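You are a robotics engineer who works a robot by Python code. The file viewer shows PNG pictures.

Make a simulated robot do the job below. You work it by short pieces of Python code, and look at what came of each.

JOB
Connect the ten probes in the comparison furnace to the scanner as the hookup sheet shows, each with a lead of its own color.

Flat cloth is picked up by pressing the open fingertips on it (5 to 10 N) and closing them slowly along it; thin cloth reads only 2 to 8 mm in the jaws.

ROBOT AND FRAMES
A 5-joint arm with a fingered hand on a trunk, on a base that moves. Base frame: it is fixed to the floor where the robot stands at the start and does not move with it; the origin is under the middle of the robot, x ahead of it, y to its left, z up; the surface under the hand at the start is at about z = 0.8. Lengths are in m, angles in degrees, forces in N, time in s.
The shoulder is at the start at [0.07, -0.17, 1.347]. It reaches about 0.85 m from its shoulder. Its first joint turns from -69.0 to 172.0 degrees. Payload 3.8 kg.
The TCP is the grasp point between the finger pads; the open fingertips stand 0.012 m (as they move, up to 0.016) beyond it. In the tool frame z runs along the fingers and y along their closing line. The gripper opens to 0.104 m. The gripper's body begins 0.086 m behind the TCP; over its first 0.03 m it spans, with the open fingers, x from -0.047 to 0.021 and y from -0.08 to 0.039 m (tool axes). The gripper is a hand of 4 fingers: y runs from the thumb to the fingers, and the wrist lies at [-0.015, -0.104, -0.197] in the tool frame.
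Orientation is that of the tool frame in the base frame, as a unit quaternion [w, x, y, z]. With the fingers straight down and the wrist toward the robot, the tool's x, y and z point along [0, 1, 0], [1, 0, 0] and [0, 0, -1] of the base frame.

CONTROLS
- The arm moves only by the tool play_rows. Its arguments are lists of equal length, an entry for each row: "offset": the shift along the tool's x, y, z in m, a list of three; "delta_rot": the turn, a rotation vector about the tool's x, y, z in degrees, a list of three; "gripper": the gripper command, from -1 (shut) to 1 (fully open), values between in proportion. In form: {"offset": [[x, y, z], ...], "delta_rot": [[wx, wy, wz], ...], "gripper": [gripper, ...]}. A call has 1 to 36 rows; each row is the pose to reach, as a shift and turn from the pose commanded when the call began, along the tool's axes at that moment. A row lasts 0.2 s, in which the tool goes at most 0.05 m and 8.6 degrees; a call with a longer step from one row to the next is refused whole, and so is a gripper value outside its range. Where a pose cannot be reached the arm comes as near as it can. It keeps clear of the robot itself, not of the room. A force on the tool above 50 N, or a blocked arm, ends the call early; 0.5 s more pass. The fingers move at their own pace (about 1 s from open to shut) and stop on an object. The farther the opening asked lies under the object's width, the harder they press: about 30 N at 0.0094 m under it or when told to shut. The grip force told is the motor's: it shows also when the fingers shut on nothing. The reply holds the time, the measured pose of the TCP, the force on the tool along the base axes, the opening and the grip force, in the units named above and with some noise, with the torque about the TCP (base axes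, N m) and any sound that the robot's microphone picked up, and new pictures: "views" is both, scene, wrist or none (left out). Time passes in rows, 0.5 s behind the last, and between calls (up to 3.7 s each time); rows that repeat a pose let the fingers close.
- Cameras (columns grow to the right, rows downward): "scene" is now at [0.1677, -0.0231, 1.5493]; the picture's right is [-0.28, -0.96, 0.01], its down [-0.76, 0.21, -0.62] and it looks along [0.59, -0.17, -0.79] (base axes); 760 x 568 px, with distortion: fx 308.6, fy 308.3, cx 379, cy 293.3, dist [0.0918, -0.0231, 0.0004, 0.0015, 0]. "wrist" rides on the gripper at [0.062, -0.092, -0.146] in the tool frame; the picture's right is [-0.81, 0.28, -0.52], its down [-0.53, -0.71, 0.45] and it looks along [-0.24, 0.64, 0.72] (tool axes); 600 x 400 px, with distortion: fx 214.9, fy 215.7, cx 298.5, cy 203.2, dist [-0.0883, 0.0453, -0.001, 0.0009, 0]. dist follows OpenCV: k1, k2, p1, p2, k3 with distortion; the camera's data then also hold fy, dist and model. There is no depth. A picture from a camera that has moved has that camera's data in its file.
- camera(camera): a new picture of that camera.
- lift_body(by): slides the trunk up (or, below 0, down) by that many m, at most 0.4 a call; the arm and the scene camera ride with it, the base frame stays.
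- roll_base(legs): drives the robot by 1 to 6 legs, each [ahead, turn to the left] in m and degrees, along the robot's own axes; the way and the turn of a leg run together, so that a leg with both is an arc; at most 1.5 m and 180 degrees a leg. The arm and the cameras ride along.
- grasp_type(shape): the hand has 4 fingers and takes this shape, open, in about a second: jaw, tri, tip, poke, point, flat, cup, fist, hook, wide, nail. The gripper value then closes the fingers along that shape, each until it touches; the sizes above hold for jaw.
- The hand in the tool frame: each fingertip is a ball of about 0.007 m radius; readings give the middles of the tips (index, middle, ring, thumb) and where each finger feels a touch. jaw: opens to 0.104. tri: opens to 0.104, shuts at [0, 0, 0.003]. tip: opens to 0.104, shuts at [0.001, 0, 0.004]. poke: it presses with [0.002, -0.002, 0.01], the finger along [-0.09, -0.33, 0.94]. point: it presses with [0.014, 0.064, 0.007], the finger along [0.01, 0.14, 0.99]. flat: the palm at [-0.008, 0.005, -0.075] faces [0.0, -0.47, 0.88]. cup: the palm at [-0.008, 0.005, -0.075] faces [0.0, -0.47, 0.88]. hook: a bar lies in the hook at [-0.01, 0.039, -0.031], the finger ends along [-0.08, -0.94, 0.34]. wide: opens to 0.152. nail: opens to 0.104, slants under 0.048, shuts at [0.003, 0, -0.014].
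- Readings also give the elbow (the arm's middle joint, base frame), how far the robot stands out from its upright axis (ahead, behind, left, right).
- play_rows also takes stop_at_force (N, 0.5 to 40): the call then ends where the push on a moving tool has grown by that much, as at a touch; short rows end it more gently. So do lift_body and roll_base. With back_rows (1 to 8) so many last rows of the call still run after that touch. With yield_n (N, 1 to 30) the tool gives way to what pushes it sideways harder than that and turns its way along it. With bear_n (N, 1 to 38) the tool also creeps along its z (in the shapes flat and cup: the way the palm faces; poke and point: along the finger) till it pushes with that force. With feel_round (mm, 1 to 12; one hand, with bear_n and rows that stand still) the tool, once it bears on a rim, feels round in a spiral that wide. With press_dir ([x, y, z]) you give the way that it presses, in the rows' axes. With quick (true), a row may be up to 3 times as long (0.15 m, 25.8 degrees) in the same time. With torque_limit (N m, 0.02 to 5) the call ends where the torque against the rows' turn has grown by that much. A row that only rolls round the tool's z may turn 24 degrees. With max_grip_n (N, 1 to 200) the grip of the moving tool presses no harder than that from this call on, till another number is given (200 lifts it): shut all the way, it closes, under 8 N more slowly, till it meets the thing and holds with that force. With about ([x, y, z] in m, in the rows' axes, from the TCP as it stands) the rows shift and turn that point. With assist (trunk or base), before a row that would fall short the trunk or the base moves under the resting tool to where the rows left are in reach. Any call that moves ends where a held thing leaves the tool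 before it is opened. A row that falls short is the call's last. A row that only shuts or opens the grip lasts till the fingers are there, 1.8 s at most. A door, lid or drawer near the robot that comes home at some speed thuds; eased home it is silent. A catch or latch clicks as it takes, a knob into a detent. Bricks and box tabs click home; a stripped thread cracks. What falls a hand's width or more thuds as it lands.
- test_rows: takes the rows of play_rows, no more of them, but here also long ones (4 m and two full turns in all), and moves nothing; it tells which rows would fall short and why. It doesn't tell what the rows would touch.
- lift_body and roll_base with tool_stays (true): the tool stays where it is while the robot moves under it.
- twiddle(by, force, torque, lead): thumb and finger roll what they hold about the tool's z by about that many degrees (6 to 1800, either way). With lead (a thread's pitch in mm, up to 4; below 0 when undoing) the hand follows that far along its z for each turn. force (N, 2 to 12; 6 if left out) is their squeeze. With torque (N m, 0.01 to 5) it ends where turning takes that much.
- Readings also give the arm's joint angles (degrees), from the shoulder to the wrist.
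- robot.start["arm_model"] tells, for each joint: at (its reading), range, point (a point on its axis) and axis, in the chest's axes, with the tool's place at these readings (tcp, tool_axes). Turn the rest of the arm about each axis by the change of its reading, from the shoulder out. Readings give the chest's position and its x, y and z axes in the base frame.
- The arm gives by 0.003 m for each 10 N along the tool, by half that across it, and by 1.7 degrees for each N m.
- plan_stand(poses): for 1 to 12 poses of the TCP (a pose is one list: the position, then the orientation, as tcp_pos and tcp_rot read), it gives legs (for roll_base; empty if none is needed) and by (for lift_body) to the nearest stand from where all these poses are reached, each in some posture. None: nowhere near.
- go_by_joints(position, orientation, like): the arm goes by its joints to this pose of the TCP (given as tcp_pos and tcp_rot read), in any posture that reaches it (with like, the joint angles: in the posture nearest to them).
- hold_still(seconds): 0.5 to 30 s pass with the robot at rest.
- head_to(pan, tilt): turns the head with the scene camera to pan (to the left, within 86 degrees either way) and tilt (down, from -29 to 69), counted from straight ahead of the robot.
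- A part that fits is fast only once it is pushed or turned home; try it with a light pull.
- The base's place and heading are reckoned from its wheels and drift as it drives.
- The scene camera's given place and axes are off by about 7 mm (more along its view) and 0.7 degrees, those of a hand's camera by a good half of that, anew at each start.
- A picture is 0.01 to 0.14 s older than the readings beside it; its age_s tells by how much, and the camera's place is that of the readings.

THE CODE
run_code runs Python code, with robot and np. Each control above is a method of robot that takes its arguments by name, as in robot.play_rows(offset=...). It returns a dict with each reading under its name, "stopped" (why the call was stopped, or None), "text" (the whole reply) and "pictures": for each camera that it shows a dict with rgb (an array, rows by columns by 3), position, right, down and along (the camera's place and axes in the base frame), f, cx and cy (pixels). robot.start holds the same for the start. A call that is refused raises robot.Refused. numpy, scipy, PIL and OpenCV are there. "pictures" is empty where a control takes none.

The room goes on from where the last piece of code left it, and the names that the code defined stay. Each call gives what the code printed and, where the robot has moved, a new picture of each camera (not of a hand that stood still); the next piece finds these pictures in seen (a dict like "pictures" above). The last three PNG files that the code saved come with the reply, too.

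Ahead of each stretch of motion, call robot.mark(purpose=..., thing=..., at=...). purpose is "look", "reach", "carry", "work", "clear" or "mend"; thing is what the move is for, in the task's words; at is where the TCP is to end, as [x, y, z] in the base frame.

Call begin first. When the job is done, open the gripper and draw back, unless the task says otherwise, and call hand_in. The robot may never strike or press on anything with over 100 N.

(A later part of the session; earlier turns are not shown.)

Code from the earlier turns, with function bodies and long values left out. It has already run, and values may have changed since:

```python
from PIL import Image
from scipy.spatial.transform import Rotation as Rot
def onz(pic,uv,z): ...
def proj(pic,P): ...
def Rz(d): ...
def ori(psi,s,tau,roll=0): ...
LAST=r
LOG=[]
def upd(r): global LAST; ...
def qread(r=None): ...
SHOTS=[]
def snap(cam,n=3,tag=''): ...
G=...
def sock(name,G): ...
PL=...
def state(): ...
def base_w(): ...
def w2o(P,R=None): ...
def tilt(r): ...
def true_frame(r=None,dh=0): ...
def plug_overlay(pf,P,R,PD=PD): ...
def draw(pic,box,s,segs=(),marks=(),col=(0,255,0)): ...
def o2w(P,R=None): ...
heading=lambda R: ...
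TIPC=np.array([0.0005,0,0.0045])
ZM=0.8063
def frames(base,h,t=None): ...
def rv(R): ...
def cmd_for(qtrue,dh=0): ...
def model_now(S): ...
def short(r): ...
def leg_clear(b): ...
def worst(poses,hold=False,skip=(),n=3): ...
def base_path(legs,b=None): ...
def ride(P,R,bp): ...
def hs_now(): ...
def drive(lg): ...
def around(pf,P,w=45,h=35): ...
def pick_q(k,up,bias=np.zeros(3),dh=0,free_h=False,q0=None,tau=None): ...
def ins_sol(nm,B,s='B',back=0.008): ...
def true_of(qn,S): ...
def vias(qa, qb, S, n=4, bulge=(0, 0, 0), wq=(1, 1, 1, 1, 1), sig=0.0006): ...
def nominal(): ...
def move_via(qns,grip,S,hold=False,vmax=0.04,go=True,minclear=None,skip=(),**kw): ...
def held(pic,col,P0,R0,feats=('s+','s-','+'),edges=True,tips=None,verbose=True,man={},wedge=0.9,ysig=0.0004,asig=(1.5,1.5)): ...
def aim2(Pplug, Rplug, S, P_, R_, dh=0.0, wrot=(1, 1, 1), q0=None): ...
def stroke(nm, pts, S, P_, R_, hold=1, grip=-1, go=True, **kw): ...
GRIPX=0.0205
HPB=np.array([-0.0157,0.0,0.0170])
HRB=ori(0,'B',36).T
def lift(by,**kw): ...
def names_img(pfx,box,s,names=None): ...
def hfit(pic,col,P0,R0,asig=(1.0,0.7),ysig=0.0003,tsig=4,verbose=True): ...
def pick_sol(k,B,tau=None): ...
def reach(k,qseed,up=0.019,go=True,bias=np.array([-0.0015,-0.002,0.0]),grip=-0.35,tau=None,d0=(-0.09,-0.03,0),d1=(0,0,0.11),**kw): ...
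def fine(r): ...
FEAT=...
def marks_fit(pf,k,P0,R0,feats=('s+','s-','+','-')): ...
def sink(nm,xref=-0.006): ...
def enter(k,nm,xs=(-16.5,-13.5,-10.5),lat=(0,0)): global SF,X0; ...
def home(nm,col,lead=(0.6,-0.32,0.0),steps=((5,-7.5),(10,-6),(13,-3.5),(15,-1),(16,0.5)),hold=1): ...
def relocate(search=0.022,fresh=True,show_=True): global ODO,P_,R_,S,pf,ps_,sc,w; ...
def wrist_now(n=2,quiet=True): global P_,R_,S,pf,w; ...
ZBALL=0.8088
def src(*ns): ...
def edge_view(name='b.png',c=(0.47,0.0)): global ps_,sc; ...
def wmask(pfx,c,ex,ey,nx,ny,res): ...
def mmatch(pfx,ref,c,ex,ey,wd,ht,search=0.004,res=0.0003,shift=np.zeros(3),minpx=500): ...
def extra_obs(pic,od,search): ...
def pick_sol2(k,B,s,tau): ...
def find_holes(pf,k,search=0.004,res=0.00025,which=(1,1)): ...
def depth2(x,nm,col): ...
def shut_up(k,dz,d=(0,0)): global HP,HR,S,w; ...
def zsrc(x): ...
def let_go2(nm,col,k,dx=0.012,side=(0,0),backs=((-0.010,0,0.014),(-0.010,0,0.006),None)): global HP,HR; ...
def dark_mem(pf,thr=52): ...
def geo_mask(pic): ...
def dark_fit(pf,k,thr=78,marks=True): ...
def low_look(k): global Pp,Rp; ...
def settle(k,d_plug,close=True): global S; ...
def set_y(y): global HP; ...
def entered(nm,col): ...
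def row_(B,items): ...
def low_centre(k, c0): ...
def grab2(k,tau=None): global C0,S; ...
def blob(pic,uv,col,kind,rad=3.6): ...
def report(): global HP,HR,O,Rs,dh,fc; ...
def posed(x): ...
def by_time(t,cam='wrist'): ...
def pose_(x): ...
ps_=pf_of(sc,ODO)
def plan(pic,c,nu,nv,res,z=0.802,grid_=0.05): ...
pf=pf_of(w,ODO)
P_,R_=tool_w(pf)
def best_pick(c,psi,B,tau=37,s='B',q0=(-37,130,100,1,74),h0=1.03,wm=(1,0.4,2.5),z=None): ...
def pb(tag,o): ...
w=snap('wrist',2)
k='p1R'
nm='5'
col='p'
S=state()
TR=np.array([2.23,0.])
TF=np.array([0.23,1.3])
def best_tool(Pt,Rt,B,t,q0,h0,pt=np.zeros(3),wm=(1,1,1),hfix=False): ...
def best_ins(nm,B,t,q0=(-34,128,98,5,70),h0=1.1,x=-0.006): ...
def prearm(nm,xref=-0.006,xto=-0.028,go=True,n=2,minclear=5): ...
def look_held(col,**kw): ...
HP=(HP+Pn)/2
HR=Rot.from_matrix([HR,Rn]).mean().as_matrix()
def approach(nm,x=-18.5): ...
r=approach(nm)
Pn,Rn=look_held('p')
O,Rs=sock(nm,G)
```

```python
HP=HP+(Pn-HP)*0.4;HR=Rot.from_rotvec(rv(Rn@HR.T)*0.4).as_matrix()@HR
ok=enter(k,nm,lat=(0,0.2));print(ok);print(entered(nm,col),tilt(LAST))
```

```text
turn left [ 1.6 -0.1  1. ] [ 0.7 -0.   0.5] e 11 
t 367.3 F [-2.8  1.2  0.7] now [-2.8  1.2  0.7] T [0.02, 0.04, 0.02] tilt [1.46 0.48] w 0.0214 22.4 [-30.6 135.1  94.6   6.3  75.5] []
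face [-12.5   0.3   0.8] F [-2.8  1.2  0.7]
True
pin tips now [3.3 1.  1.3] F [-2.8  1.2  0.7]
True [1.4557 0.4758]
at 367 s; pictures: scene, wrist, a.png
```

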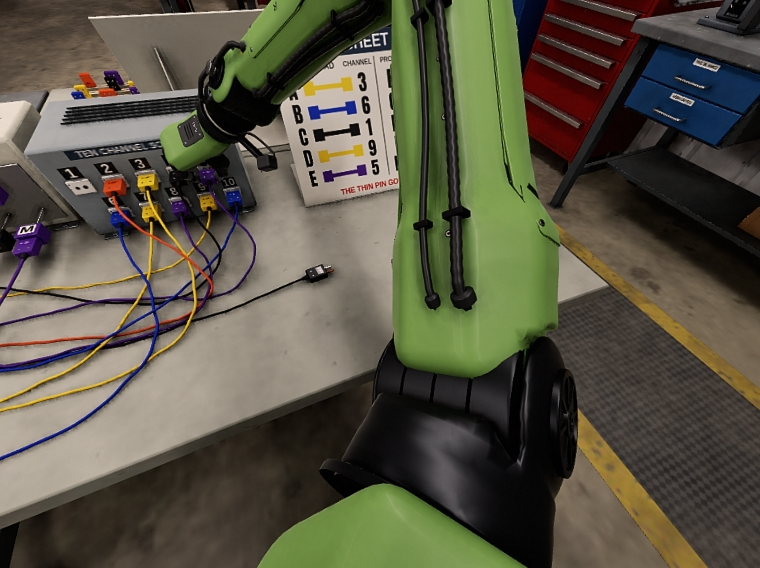

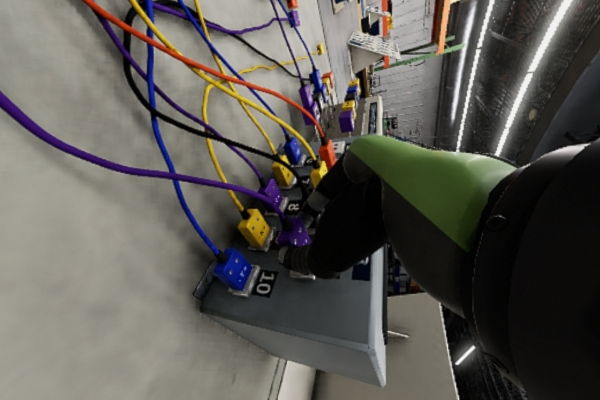

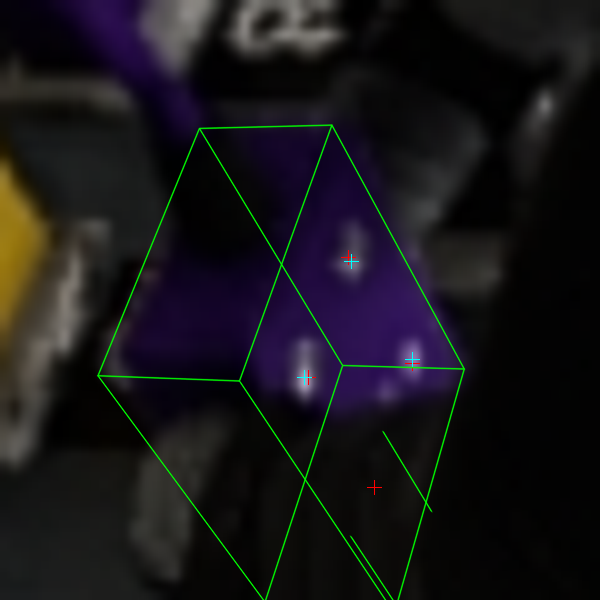

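```python
ok=home(nm,col,lead=(0.6,-0.33,-0.02));print(ok,tilt(LAST))
```

```text
t 368.7 F [-19.3   5.4   1.3] now [-19.3   5.4   1.3] T [0.06, 0.06, 0.25] tilt [1.3  0.38] w 0.0202 29.3 [-33.6 137.3  89.5   9.5  77.1] ['heard: snap']
tips [[1.6, 18.9, 3.6], [2.6, -14.0, 2.1]] in socket frame [[-17.9, 16.5, 1.3], [-20.0, -16.3, 2.7]]
depth: face at 0.1 mm side [0.1 0.1] deg [ 0.7 -0.4 -0.7] rms 0.14
force [-19.3   5.4   1.3] moment at the pins [ 0.012 -0.006  0.082]
True [1.3023 0.3788]
at 369 s; pictures: scene, wrist, a.png
```

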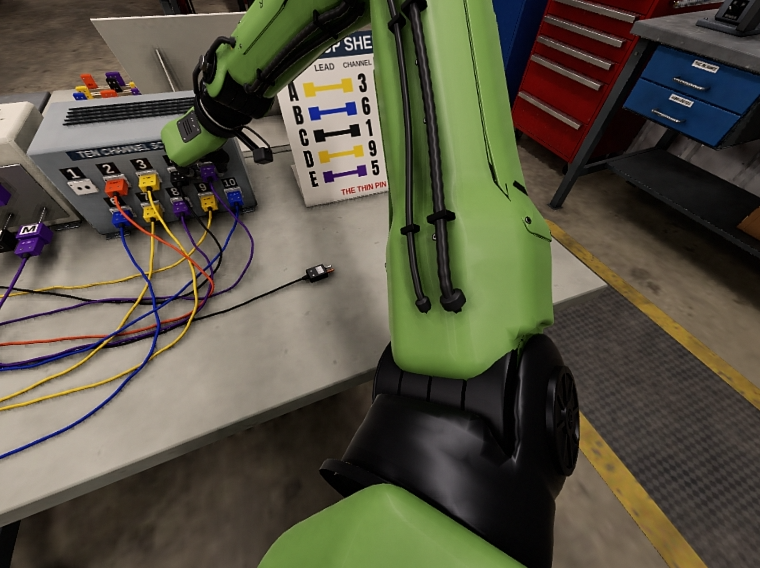

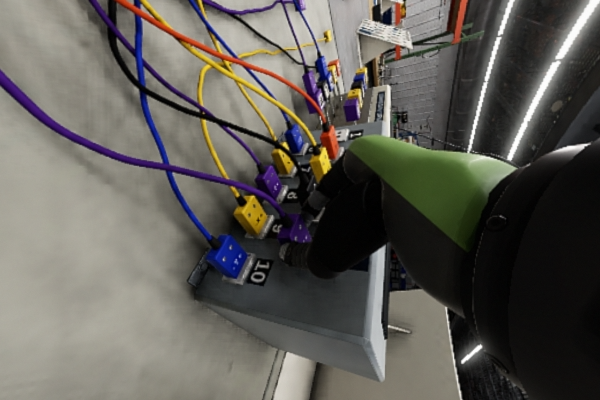

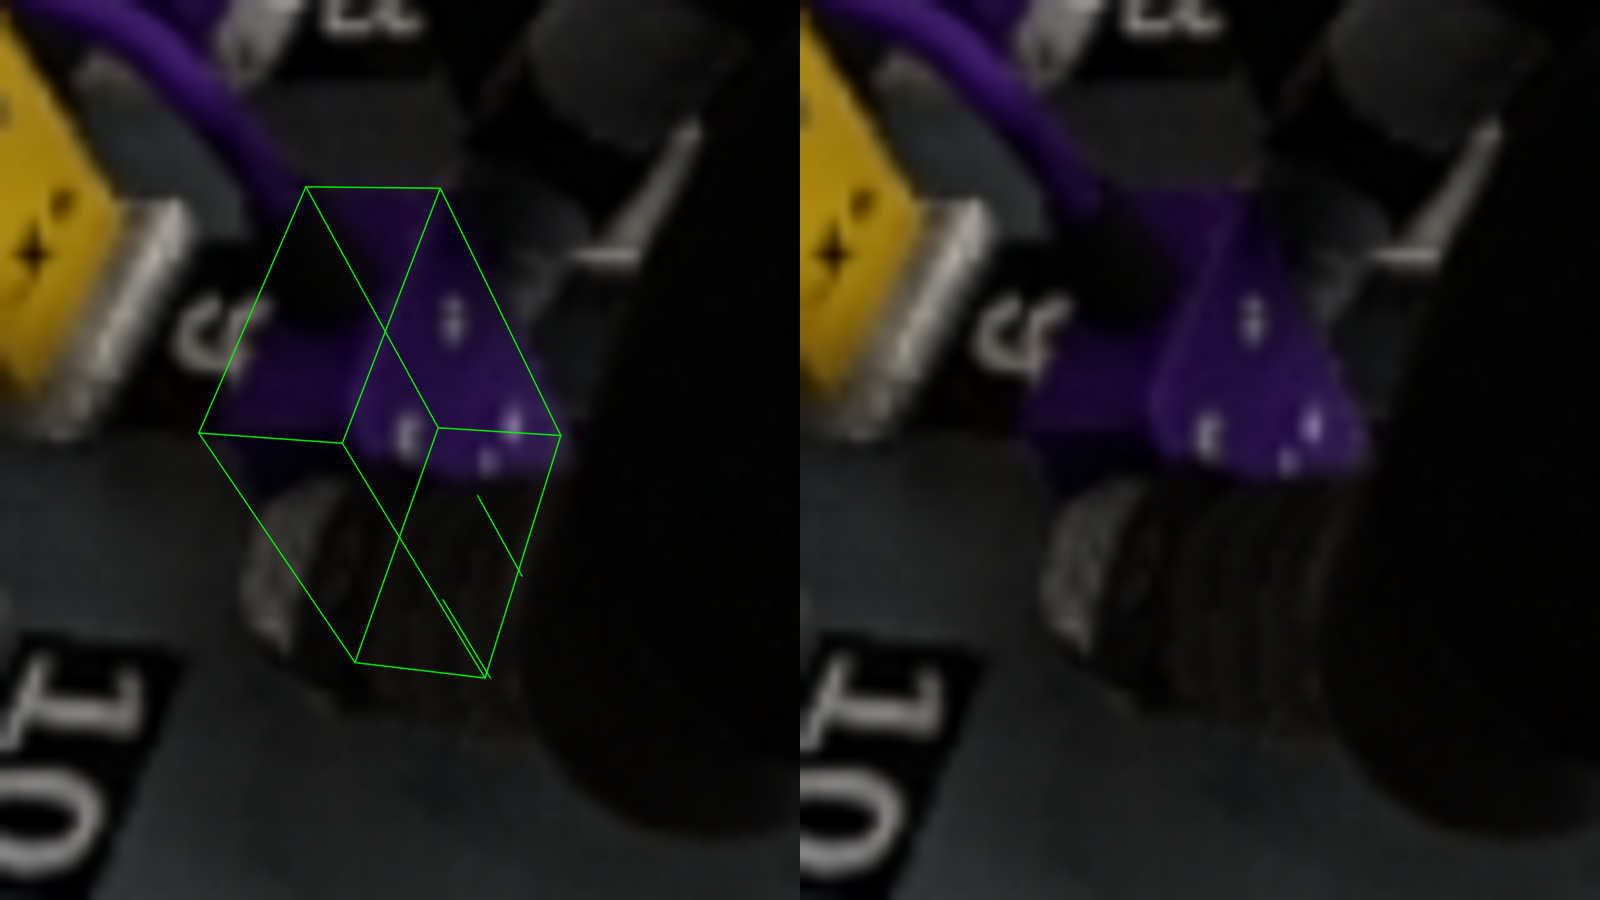

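```python
r=let_go2(nm,col,k);HP,HR=HPB.copy(),HRB.copy()
wrist_now(2,False);sc=snap('scene',2);print(P_,tilt(LAST),base_w(),hs_now())
TILT=tilt(LAST);print(TILT)
```

```text
t 370.8 F [-0.5  0.1 -0.2] now [-0.5  0.1 -0.2] T [-0.06, -0.06, -0.01] tilt [1.44 0.5 ] w 0.0363 0.1 [-29.3 134.9  93.5   8.3  75.6] []
loc ['1,***'] rms 0.11 pe [[1.9, 0.1, 2.2, -0.2, -0.1, 0.1]] base [ 0.095 -0.326 40.318]
[ 0.8546 -0.2473  0.9251] [1.4396 0.4974] [ 0.0953 -0.3263 40.3178] 1.0326
[1.4396 0.4974]
at 371 s; pictures: scene, wrist
```

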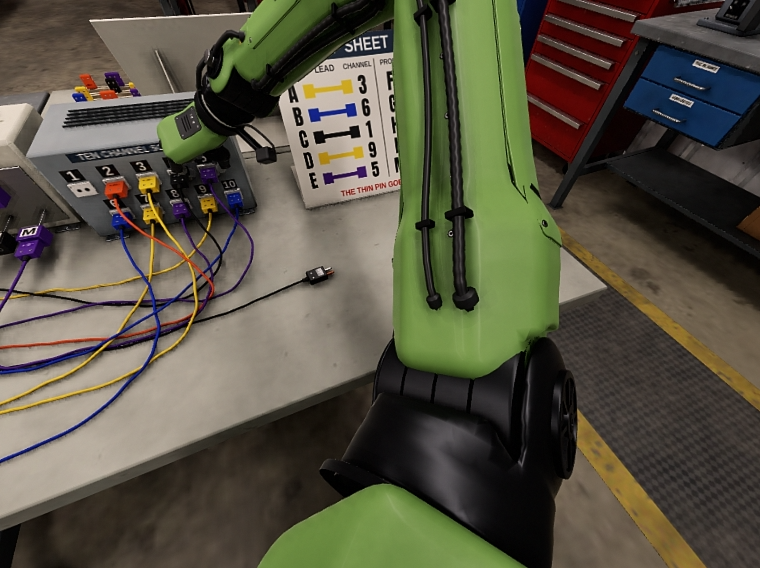

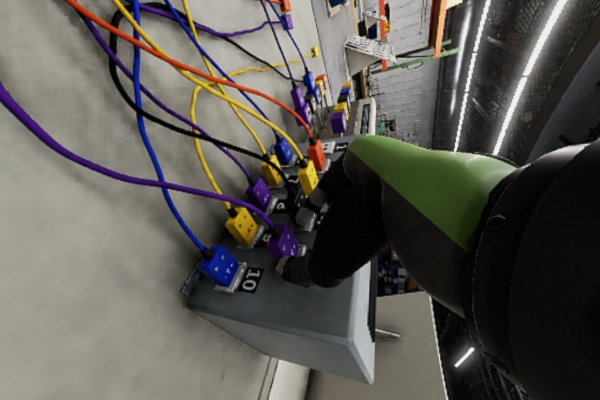

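```python
k='k2R';nm='1';col='k'
TM=np.array([1.44,0.5])
def best_grip(c,psi,B,t,tau=38,s='B',q0=(-30,100,100,1,74),h0=1.2,wm=(1,0.4,2.5),hfix=False):
    R=ori(psi,s,tau);F=Rz(psi);ct=np.array([c[0],c[1],ZBALL])+F[:,0]*(0.0175-GRIPX);o_=best_tool(ct-R@TIPC,R,B,t,np.array(q0,float),h0,TIPC,hfix=hfix);o_['err']=F.T@o_['err'];return o_
PL[k]=(0.641,-0.381,-86.)
TILT=TR.copy()
for lg in ([[0.04,24.]],[[0.05,26.]],[[0.06,28.]],[[0.05,30.]],[[0.075,28.]],[[0.09,26.]],[[0.1,22.]],[[0.12,20.]]):
    B=base_path(lg)[-1];print(lg,'lc %.3f'%leg_clear(B));row_(B,[k,nm])
    for a in pick_sol(k,B): print('   pick',a['q'].round(),'h %.3f'%a['h'])
    for a in ins_sol(nm,B): print('   ins',a['q'].round(),'h %.3f'%a['h'])
```

```text
[[0.04, 24.0]] lc 0.273
[ 0.12  -0.295 64.318] | k2R e21 h1.25 ru1.9 r0.34 m 6 | 1   e16 h1.21 ru1.5 r0.24 m19 
   pick [ -44.   56.  129. -109.   80.] h 1.249
   ins [-47. 118.  97. -19.  75.] h 1.213
[[0.05, 26.0]] lc 0.280
[ 0.125 -0.287 66.318] | k2R e20 h1.26 ru2.0 r0.34 m 8 | 1   e15 h1.24 ru1.7 r0.17 m20 
   pick [ -49.   57.  128. -107.   85.] h 1.263
   ins [-46. 111.  98. -21.  69.] h 1.237
[[0.06, 28.0]] lc 0.286
[ 0.13  -0.278 68.318] | k2R e19 h1.27 ru2.1 r0.35 m11 | 1   e15 h1.26 ru2.2 r0.11 m22 
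   pick [ -54.   57.  127. -104.   90.] h 1.273
   ins [-44. 103.  99. -23.  62.] h 1.262
[[0.05, 30.0]] lc 0.283
[ 0.123 -0.286 70.318] | k2R e19 h1.29 ru2.0 r0.36 m13 | 1   e17 h1.27 ru3.0 r0.09 m22 
   pick [ -53.   56.  124. -102.   91.] h 1.286
   ins [-44. 100.  96. -22.  60.] h 1.273
[[0.075, 28.0]] lc 0.292
[ 0.139 -0.266 68.318] | k2R e19 h1.27 ru2.2 r0.34 m 9 | 1   e14 h1.27 ru2.4 r0.09 m23 
   pick [ -57.   59.  128. -104.   94.] h 1.270
   ins [-43.  99. 100. -24.  58.] h 1.275
[[0.09, 26.0]] lc 0.296
[ 0.149 -0.255 66.318] | k2R e20 h1.26 ru2.3 r0.33 m 7 | 1   e12 h1.27 ru1.8 r0.10 m23 
   pick [ -59.   61.  132. -106.   95.] h 1.256
   ins [-43. 101. 103. -26.  58.] h 1.268
[[0.1, 22.0]] lc 0.296
[ 0.157 -0.249 62.318] | k2R e22 h1.23 ru2.4 r0.31 m 5 | 1   e 9 h1.24 ru1.1 r0.16 m22 
   pick [ -56.   62.  137. -110.   90.] h 1.231
   ins [-44. 110. 107. -27.  65.] h 1.237
[[0.12, 20.0]] lc 0.302
[ 0.172 -0.234 60.318] | k2R                           | 1   e 6 h1.23 ru0.8 r0.17 m23 
   ins [-43. 111. 111. -29.  65.] h 1.232
at 371 s; pictures: none, as the robot has not moved
```

```python
for lg in ([[0.04,25.]],[[0.05,26.]],[[0.055,25.]],[[0.07,24.]]):
    B=base_path(lg)[-1];print(lg,B)
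    for tn,t in (('R',TR),('M',TM),('F',TF)):
        pb('  pick '+tn,best_grip(PL[k],PL[k][2],B,t,q0=(-49,57,128,-107,85),h0=1.26));pb('  ins  '+tn,best_ins(nm,B,t,q0=(-46,111,98,-21,69),h0=1.24))
lg=[[0.05,26.]];bp=base_path(lg);dh=1.25-hs_now();Pm,Rm,_=model_now(S)
print(worst([(Pm+[0,0,z],Rm) for z in np.linspace(0,dh,20)]));rd=ride(Pm+[0,0,dh],Rm,bp);print(worst(rd),rd[-1][0])
```

```text
[[0.04, 25.0]] [ 0.1193 -0.2947 65.3178]
  pick R q [ -45.   56.  128. -110.   80.] qn [ -43.   54.  121. -102.   78.] h 1.252 err [-0.  0. -0.] res 0.0 e 21 ratio 0.34
  ins  R q [-46. 116.  96. -19.  73.] qn [-45. 111.  90. -11.  70.] h 1.221 err [0. 0. 0.] res 0.0 e 16 ratio 0.21
  pick M q [ -46.   56.  124. -104.   82.] qn [ -43.   54.  119. -100.   78.] h 1.266 err [ 0.  0. -0.] res 0.0 e 12 ratio 0.35
  ins  M q [-45. 112.  95. -17.  70.] qn [-45. 111.  90. -11.  69.] h 1.222 err [-0.  0. -0.] res 0.0 e 17 ratio 0.16
  pick F q [-49.  56. 119. -96.  84.] qn [-43.  54. 116. -97.  78.] h 1.283 err [0. 0. 0.] res 0.0 e 0 ratio 0.38
  ins  F q [-43. 106.  93. -13.  65.] qn [-45. 110.  91. -11.  69.] h 1.225 err [-0.  0.  0.] res 0.0 e 20 ratio 0.10
[[0.05, 26.0]] [ 0.1249 -0.2866 66.3178]
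  pick R q [ -48.   57.  128. -108.   84.] qn [ -47.   55.  121. -101.   82.] h 1.259 err [-0.  0.  0.] res 0.0 e 20 ratio 0.34
  ins  R q [-46. 111.  98. -21.  69.] qn [-45. 107.  91. -12.  66.] h 1.236 err [-0.  0.  0.] res 0.0 e 15 ratio 0.17
  pick M q [ -50.   57.  124. -103.   86.] qn [-47.  55. 119. -98.  82.] h 1.271 err [0. 0. 0.] res 0.0 e 12 ratio 0.35
  ins  M q [-44. 107.  96. -19.  65.] qn [-44. 106.  91. -12.  65.] h 1.239 err [-0. -0. -0.] res 0.0 e 16 ratio 0.13
  pick F q [-52.  57. 119. -95.  88.] qn [-46.  54. 117. -96.  81.] h 1.287 err [-0.  0.  0.] res 0.0 e 2 ratio 0.38
  ins  F q [-42. 101.  93. -14.  61.] qn [-44. 105.  91. -13.  64.] h 1.244 err [-0. -0. -0.] res 0.0 e 20 ratio 0.07
[[0.055, 25.0]] [ 0.1283 -0.2828 65.3178]
  pick R q [ -48.   57.  130. -109.   84.] qn [ -47.   55.  123. -102.   81.] h 1.252 err [ 0.  0. -0.] res 0.0 e 21 ratio 0.33
  ins  R q [-46. 113.  99. -21.  70.] qn [-44. 108.  92. -13.  66.] h 1.231 err [-0.  0.  0.] res 0.0 e 15 ratio 0.18
  pick M q [ -50.   57.  126. -104.   85.] qn [ -47.   55.  121. -100.   82.] h 1.264 err [ 0. -0. -0.] res 0.0 e 12 ratio 0.35
  ins  M q [-44. 109.  97. -19.  66.] qn [-44. 107.  92. -13.  66.] h 1.234 err [-0. -0. -0.] res 0.0 e 16 ratio 0.14
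  pick F q [-52.  58. 120. -96.  88.] qn [-47.  55. 118. -97.  81.] h 1.281 err [ 0. -0. -0.] res 0.0 e 1 ratio 0.37
  ins  F q [-42. 103.  95. -15.  61.] qn [-44. 106.  93. -13.  65.] h 1.240 err [-0. -0. -0.] res 0.0 e 20 ratio 0.08
[[0.07, 24.0]] [ 0.1378 -0.2713 64.3178]
  pick R q [ -50.   59.  132. -110.   85.] qn [ -49.   57.  125. -103.   83.] h 1.244 err [-0.  0.  0.] res 0.0 e 21 ratio 0.32
  ins  R q [-45. 112. 102. -23.  68.] qn [-44. 107.  94. -15.  65.] h 1.234 err [-0.  0.  0.] res 0.0 e 13 ratio 0.18
  pick M q [ -52.   59.  129. -104.   87.] qn [ -49.   57.  123. -100.   83.] h 1.257 err [ 0. -0.  0.] res 0.0 e 13 ratio 0.34
  ins  M q [-44. 108. 100. -21.  64.] qn [-44. 106.  95. -14.  64.] h 1.237 err [-0.  0.  0.] res 0.0 e 15 ratio 0.13
  pick F q [-55.  59. 123. -96.  90.] qn [-49.  56. 121. -98.  83.] h 1.272 err [-0.  0.  0.] res 0.0 e 2 ratio 0.36
  ins  F q [-41. 101.  97. -17.  59.] qn [-44. 105.  95. -15.  63.] h 1.245 err [-0.  0.  0.] res 0.0 e 20 ratio 0.07
[('plug5', 4, 0, 0), ('plug4', 8, 0, 0), ('scanner', 18, 8, 0)]
[('sheet', 134, 4, 0), ('scanner', 151, 3, 1), ('furnace', 181, 3, 11)] [0.7726 0.1159 1.1399]
at 371 s; pictures: none, as the robot has not moved
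```

```python
robot.mark(purpose='reach',thing='black lead plug for scanner channel 1',at=w2o(np.array([0.641,-0.378,0.812])).tolist())
r=lift(1.255-hs_now());short(r)
if fine(r):
    r=drive([[0.04,25.]]);TILT=tilt(r);relocate()
    for fh in (False,True):
        q2,dh2,e2,res=pick_q(k,0.0,q0=np.array([-45,56,128,-110,80.]),free_h=fh);print(q2.round(),dh2,e2.round(1),res)
    pb('ins',best_ins(nm,base_w(),TILT,q0=(-46,111,98,-21,69),h0=1.24))
```

```text
t 373.9 F [ 0.1 -0.3 -0.3] now [ 0.1 -0.3 -0.3] T [0.01, -0.01, -0.02] tilt [1.48 0.51] w 0.0363 0.1 [-29.3 135.2  94.5   7.3  75.9] []
drove [[0.04, 25.0]] None tilt [ 2.24 -0.  ] F [ 0.2  0.9 -0.5]
loc ['1,A,D,E,F,G,*******', 'A,D,E,'] rms 0.07 pe [[-0.1, -0.3, 0.1, -0.1, -0.0, -0.0], [0.1, 0.3, 2.6, 0.2, -0.1, -0.0]] base [ 0.111 -0.291 65.347]
tool [0.7713 0.0907 1.148 ] model-seen [-0.1 -2.4 -6.1] hs 1.256 base off wheels [-0.001 -0.001  0.8  ]
[ -44.   56.  127. -108.   80.] 0 [-0.1  0.5 -0. ] 6.554666558980588e-06
[ -44.   56.  128. -109.   80.] -0.0029281798459310222 [0. 0. 0.] 2.7194799110210365e-16
ins q [-46. 115.  95. -18.  72.] qn [-45. 110.  88.  -9.  69.] h 1.220 err [0. 0. 0.] res 0.0 e 17 ratio 0.20
at 376 s; pictures: scene, wrist, b.png
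```

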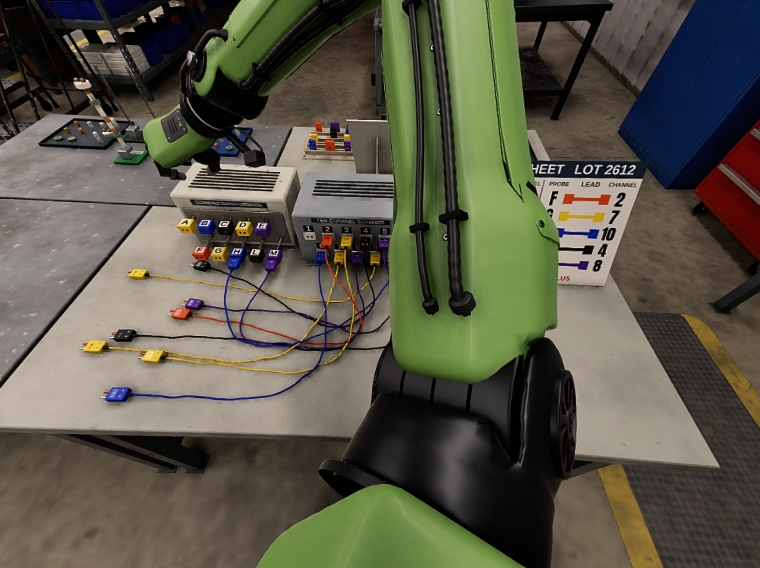

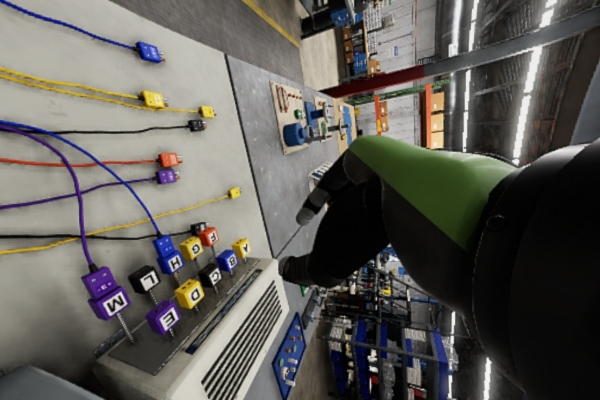

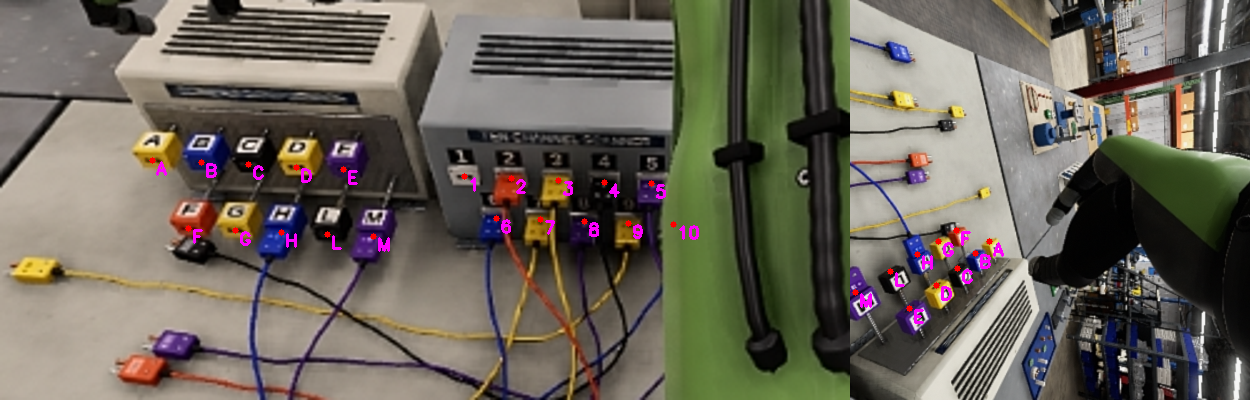

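```python
SL=sc;SLp=ps_;WL=w;WLp=pf
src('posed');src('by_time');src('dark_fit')
c_=[s for s in SHOTS if s['cam']=='wrist' and 355.4<s['read']['clock']<356];print([(s['id'],s['read']['clock'],'pose' in s) for s in c_])
pk=posed(c_[-1]);Pa,Ra=dark_fit(pk,k);Pb,Rb_=marks_fit(pk,k,Pa,Ra);cc=(Pa+Pb)/2-Ra[:,0]*0.0175;print(cc,heading(Ra),heading(Rb_))
box=around(pk,cc,45,45);Image.fromarray(draw(pk,box,7,plug_overlay(pk,Pa,Ra),[(proj(pk,Pb+np.array(list(FEAT.values()))@Rb_.T),(255,0,0))])).save('a.png')
```

```text
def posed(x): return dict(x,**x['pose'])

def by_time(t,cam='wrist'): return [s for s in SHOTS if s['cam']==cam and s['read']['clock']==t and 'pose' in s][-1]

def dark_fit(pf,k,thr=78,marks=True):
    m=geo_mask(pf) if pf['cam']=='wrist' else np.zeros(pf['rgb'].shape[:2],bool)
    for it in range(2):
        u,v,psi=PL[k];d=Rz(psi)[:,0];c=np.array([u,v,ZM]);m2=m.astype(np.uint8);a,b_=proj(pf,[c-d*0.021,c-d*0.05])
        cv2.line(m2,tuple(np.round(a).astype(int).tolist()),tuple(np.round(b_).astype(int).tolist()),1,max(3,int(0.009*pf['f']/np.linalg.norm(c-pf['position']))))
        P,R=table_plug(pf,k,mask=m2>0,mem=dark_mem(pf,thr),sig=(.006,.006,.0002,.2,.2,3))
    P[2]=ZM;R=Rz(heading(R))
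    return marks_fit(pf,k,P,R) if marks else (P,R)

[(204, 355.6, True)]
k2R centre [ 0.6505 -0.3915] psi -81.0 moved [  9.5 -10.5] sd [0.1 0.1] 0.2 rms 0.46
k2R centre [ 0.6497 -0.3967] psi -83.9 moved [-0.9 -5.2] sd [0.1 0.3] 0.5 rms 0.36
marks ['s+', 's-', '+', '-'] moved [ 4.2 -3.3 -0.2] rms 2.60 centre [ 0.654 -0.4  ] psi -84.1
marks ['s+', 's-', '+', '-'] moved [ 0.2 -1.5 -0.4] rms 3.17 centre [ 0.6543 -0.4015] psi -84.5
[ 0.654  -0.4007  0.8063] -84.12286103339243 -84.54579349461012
at 376 s; pictures: a.png
```

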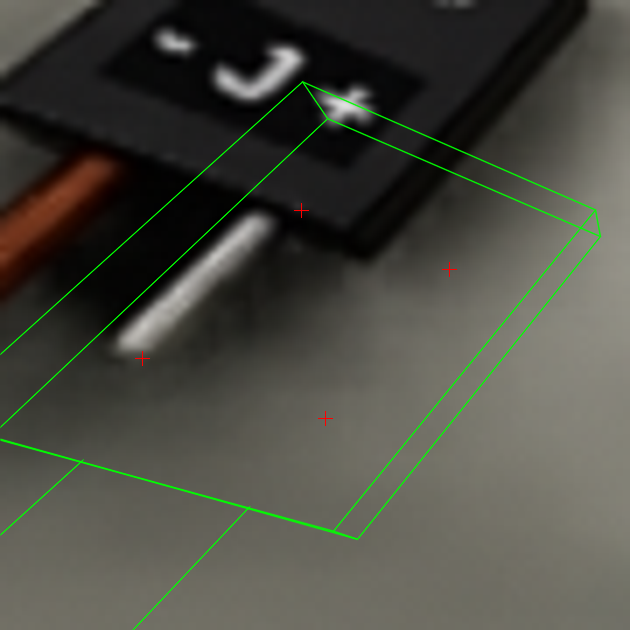

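```python
print(FEAT)
def from_marks(pic,man,col='k',refine=True):
    A=[];Bq=[]
    for kx,uv in man.items():
        b_=blob(pic,np.array(uv,float),col,kx) if refine else None;b_=np.array(uv,float) if b_ is None else b_
        A.append(np.array(FEAT[kx][:2]));Bq.append(onz(pic,b_,ZM+FEAT[kx][2])[:2])
    A=np.array(A);Bq=np.array(Bq);a0,b0=A.mean(0),Bq.mean(0);Hm=(A-a0).T@(Bq-b0);an=np.degrees(np.arctan2(Hm[0,1]-Hm[1,0],Hm[0,0]+Hm[1,1]));R=Rz(an);P=np.r_[b0-R[:2,:2]@a0,ZM]
    print('res',((A@R[:2,:2].T+P[:2]-Bq)*1e3).round(1).tolist(),'centre',(P-R[:,0]*0.0175)[:2],'psi %.1f'%an);return P,R
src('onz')
Pa,Ra=from_marks(pk,{'s+':(100.5,176),'s-':(79.5,165.5),'+':(83.5,193.5),'-':(58.5,182)})
cc=Pa-Ra[:,0]*0.0175;PL[k]=(cc[0],cc[1],heading(Ra))
box=around(pk,cc,55,55);Image.fromarray(draw(pk,box,7,plug_overlay(pk,Pa,Ra),[(proj(pk,Pa+np.array(list(FEAT.values()))@Ra.T),(255,0,0))])).save('a.png')
q2=pick_q(k,0.0,q0=np.array([-45,56,128,-110,80.]))[0]
reach(k,q2,go=False,d0=(-0.03,-0.03,0),d1=(0,0,0.11))
```

```text
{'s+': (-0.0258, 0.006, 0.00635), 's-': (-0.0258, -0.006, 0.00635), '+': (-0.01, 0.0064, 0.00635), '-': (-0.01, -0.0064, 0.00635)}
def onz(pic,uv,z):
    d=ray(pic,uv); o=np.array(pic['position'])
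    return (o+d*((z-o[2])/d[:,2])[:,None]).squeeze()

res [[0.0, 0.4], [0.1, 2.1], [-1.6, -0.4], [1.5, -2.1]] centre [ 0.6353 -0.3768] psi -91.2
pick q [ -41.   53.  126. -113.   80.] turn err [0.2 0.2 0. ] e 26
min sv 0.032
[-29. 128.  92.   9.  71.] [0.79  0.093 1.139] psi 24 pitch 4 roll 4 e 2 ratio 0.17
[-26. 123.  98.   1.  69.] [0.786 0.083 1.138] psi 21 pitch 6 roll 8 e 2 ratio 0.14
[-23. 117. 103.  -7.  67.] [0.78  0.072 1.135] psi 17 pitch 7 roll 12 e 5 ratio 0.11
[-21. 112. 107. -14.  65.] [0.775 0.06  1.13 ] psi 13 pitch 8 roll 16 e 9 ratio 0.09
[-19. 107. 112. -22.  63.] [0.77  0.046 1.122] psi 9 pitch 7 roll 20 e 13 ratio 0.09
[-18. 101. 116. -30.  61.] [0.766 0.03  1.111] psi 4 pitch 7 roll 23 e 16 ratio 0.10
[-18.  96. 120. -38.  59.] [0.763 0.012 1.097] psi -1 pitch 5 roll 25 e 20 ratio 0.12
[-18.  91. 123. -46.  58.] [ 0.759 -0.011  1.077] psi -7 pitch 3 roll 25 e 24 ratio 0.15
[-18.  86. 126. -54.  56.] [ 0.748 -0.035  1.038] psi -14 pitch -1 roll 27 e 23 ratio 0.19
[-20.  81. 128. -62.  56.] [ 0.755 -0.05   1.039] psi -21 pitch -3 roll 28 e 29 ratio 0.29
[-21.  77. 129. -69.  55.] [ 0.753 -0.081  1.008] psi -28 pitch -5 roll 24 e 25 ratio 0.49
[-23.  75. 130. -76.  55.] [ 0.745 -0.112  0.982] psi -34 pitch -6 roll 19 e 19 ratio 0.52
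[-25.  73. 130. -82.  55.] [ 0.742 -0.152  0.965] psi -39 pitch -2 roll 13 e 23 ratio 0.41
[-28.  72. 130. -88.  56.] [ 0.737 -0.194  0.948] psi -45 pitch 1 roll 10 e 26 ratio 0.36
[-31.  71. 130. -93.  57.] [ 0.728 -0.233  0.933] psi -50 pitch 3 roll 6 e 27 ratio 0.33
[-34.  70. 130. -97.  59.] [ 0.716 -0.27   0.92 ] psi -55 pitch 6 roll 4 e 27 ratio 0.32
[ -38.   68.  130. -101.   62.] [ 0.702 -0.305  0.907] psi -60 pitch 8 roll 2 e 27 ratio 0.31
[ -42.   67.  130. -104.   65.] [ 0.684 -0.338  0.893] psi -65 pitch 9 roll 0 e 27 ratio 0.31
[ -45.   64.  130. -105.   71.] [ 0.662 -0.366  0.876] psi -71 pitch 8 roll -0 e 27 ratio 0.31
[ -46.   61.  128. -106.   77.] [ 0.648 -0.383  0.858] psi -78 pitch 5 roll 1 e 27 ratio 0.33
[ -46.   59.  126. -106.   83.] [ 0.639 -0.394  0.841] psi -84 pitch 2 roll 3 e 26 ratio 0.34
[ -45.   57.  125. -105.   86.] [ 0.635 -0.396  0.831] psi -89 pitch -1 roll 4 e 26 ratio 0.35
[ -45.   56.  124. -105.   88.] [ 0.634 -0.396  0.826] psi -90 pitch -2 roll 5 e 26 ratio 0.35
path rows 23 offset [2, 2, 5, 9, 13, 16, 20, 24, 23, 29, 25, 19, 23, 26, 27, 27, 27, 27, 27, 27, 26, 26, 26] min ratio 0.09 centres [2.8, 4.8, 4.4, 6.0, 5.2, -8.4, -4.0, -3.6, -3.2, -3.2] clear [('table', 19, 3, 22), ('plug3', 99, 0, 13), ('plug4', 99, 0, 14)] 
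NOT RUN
at 376 s; pictures: scene, wrist, a.png
```

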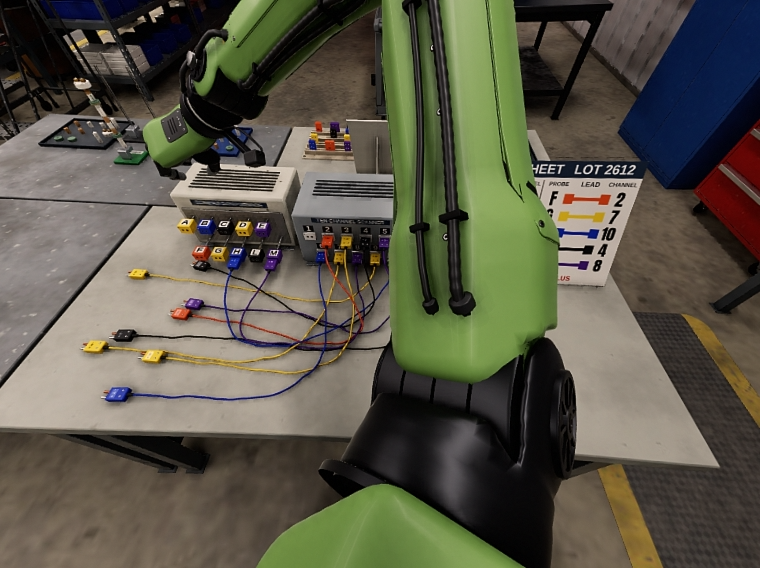

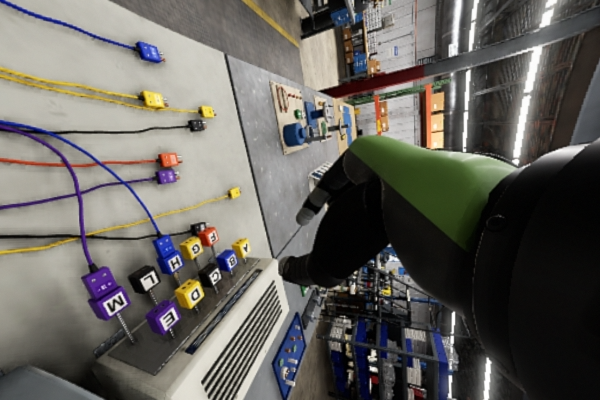

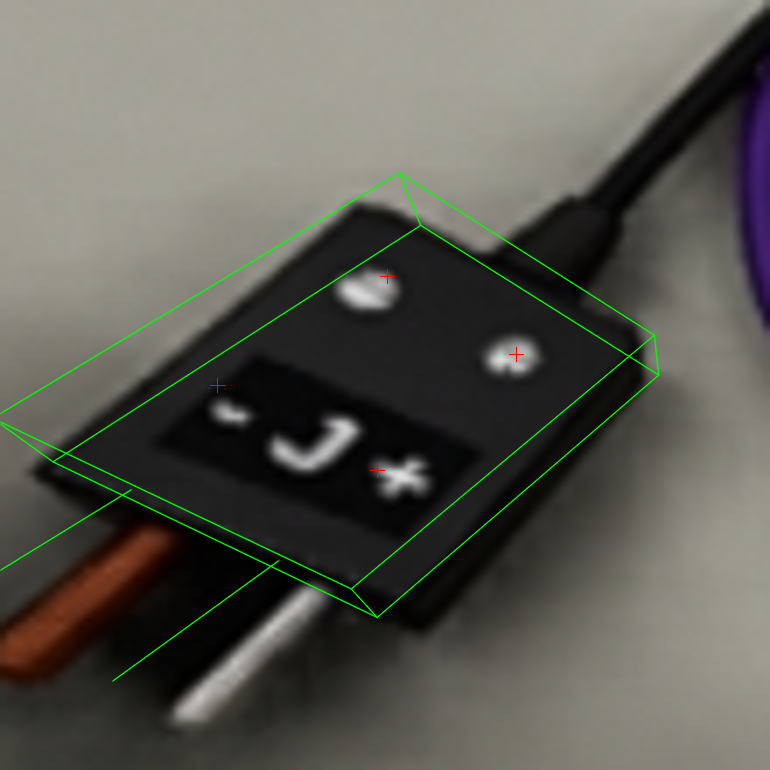

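```python
z2p=lambda x,y:((x+0.5)/7-0.5+box[0],(y+0.5)/7-0.5+box[1])
Pa,Ra=from_marks(pk,{'s+':z2p(512,356),'s-':z2p(367,290),'+':z2p(402,476),'-':z2p(231,412)},refine=False)
cc=Pa-Ra[:,0]*0.0175;PL[k]=(cc[0],cc[1],heading(Ra))
for fh in (False,True):
    q2,dh2,e2,res=pick_q(k,0.0,q0=np.array([-45,56,128,-110,80.]),free_h=fh);print(q2.round(),dh2,e2.round(1),res,cmd_for(q2,dh2)[1])
print(base_w(),tilt(LAST),TILT)
pb('model',best_grip(PL[k],PL[k][2],base_w(),TILT,q0=(-49,57,128,-107,85),h0=1.26))
(a0,A0),(a1,A1)=frames(base_w(),hs_now());c_,Rc_=true_frame();print(a1,o2w(c_,Rc_)[0]);print(a0,o2w(*nominal())[0]);print(np.degrees(rv(A1@o2w(c_,Rc_)[1].T)),np.degrees(rv(A0@o2w(*nominal())[1].T)))
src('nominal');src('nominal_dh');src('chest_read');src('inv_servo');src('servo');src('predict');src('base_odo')
```

```text
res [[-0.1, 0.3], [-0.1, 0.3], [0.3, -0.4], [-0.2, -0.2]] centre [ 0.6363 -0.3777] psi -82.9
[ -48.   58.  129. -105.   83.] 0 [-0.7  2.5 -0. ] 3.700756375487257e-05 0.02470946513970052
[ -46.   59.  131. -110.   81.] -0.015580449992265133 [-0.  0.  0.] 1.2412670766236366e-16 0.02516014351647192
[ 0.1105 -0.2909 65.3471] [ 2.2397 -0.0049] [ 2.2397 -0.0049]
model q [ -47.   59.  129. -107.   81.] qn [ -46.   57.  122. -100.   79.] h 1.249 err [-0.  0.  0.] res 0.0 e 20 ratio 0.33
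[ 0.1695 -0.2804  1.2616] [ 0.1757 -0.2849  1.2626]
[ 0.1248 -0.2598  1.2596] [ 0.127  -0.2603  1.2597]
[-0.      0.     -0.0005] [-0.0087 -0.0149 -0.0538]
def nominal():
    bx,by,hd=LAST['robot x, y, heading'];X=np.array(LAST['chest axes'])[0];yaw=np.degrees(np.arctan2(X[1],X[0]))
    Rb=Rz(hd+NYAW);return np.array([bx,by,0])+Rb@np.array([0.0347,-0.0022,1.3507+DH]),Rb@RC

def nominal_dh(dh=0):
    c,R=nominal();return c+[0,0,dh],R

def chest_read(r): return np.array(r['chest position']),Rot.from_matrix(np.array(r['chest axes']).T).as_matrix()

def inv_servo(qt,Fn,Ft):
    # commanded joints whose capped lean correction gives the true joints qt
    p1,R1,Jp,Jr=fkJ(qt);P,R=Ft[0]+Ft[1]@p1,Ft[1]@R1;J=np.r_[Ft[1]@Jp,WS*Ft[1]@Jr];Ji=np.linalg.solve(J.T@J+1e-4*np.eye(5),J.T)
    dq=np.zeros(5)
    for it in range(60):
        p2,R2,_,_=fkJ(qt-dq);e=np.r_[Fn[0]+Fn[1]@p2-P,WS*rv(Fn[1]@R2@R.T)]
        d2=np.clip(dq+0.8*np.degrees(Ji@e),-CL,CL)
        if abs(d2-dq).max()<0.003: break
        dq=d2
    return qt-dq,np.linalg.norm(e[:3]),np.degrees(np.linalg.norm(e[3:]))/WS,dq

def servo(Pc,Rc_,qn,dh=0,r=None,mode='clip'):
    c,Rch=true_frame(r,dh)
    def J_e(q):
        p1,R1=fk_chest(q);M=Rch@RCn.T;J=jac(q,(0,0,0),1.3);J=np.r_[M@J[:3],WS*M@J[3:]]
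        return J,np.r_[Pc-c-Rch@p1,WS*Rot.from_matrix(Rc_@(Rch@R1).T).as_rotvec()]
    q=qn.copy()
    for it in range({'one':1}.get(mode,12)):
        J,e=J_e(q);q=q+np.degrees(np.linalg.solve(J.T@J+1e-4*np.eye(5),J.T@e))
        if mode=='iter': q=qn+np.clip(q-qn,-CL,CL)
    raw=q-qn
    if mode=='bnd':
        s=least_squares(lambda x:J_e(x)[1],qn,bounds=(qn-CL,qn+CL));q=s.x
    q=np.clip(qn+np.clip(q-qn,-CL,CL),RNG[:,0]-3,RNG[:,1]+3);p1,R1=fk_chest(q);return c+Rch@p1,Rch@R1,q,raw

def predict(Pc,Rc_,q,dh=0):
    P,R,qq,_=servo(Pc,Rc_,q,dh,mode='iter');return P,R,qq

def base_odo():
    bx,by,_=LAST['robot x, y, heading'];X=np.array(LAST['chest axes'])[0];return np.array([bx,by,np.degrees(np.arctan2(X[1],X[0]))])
at 376 s; pictures: none, as the robot has not moved
```

```python
_frames0=frames
FOFF=[np.zeros(3),np.zeros(3)]
def frames(base,h,t=None):
    (a0,A0),(a1,A1)=_frames0(base,h,t);Rb=Rz(base[2]);return (a0+Rb@FOFF[0],A0),(a1+Rb@FOFF[1],A1)
def sync_frames():
    global TILT
    TILT=tilt(LAST);b=base_w();(a0,A0),(a1,A1)=_frames0(b,hs_now());FOFF[0]=Rz(b[2]).T@(o2w(*nominal())[0]-a0);FOFF[1]=Rz(b[2]).T@(o2w(*true_frame())[0]-a1);print('frame offsets',(np.array(FOFF)*1e3).round(1).tolist())
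sync_frames()
# history of chest offset against the wheels
for r_ in LOG[::25]+LOG[-1:]:
    if 'chest axes' not in r_: continue
    bx,by,hd=r_['robot x, y, heading'];c_=np.array(r_['chest position']);A=np.array(r_['chest axes']).T;yaw=np.degrees(np.arctan2(A[1,0],A[0,0]));hh=-0.8-r_['trunk travel left (down, up)'][0]+1.3507
    foot=c_-A@np.array([0.0,0,hh]);print(r_['clock'],(Rz(yaw).T@(foot-[bx,by,0])*1e3).round(1),round(yaw-hd,2),tilt(r_).round(2))
b=base_w()
for dth in (0,5,10):
    for tau in (32,38,44):
        pb('turn %d tau %d'%(dth,tau),best_grip(PL[k],PL[k][2],b+[0,0,dth],TILT,tau=tau,q0=(-49,57,128,-107,85),h0=1.26))
```

```text
frame offsets [[0.4, -2.2, 0.1], [-1.5, -7.5, 0.9]]
2.6 [ 0.1 -1.2  0.4] -0.11 [-0.02  1.47]
52.1 [-0.6 -0.3  1.1] 0.07 [2.3  0.09]
95.9 [ 1.5 -1.4  3.1] -0.01 [2.12 0.  ]
148.4 [2.6 2.5 1.3] -0.01 [ 2.06 -0.07]
212.8 [-1.2 -0.8  0.8] -0.06 [2.21 0.01]
261.2 [ 1.9 -0.8  0.5] -0.09 [2.23 0.  ]
305.6 [-0.6  0.3  1.1] -0.4 [2.25 0.02]
352.6 [-1.   1.6  3.3] 0.07 [0.22 1.29]
376.2 [-1.2 -7.7  0.8] -0.06 [ 2.24 -0.  ]
turn 0 tau 32 q [ -51.   60.  129. -101.   88.] qn [-50.  58. 121. -92.  87.] h 1.264 err [0. 0. 0.] res 0.0 e 24 ratio 0.35
turn 0 tau 38 q [ -46.   59.  131. -110.   81.] qn [ -46.   57.  124. -102.   79.] h 1.240 err [ 0. -0.  0.] res 0.0 e 25 ratio 0.33
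turn 0 tau 44 q [ -44.   57.  131. -113.   75.] qn [ -43.   56.  124. -105.   73.] h 1.233 err [-1.7  2.4  0.6] res 0.1 e 25 ratio 0.32
turn 5 tau 32 q [-57.  60. 125. -96.  96.] qn [-56.  58. 117. -88.  94.] h 1.286 err [-0.  0.  0.] res 0.0 e 21 ratio 0.36
turn 5 tau 38 q [ -53.   58.  127. -104.   89.] qn [-52.  56. 119. -96.  87.] h 1.269 err [-0.  0.  0.] res 0.0 e 23 ratio 0.34
turn 5 tau 44 q [ -50.   57.  128. -113.   82.] qn [ -48.   56.  121. -105.   80.] h 1.246 err [0. 0. 0.] res 0.0 e 23 ratio 0.33
turn 10 tau 32 q [-63.  59. 122. -92. 104.] qn [-61.  57. 114. -84. 101.] h 1.302 err [-0.  0.  0.] res 0.0 e 19 ratio 0.38
turn 10 tau 38 q [ -58.   56.  123. -100.   96.] qn [-56.  54. 114. -91.  93.] h 1.292 err [0. 0. 0.] res 0.0 e 21 ratio 0.37
turn 10 tau 44 q [ -55.   55.  123. -107.   89.] qn [-53.  53. 115. -99.  86.] h 1.274 err [0. 0. 0.] res 0.0 e 22 ratio 0.35
at 376 s; pictures: none, as the robot has not moved
```

```python
print(LAST['robot x, y, heading'],LAST['chest position'],LAST['tcp_pos'],qread(),state()['res'])
r=upd(robot.hold_still(seconds=0.5));print(LAST['robot x, y, heading'],LAST['chest position'],LAST['tcp_pos'],qread(),tilt(r));S=state();print(S['res'],S['q'],model_now(S)[2]);sync_frames();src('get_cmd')
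```

```text
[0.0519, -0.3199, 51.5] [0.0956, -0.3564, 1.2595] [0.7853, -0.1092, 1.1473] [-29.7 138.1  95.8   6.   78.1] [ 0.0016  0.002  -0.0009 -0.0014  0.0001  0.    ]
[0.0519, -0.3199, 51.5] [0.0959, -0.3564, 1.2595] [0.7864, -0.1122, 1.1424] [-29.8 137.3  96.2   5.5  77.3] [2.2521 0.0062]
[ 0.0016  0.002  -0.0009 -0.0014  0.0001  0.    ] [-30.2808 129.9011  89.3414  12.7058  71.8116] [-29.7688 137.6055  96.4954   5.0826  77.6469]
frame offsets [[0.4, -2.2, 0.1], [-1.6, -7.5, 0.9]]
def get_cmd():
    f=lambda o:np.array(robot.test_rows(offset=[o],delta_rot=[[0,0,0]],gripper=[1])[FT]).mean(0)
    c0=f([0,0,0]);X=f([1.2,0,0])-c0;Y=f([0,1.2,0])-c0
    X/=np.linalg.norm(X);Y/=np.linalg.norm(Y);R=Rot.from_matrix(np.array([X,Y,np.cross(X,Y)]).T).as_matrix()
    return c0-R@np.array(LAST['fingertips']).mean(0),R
at 377 s; pictures: scene, wrist
```

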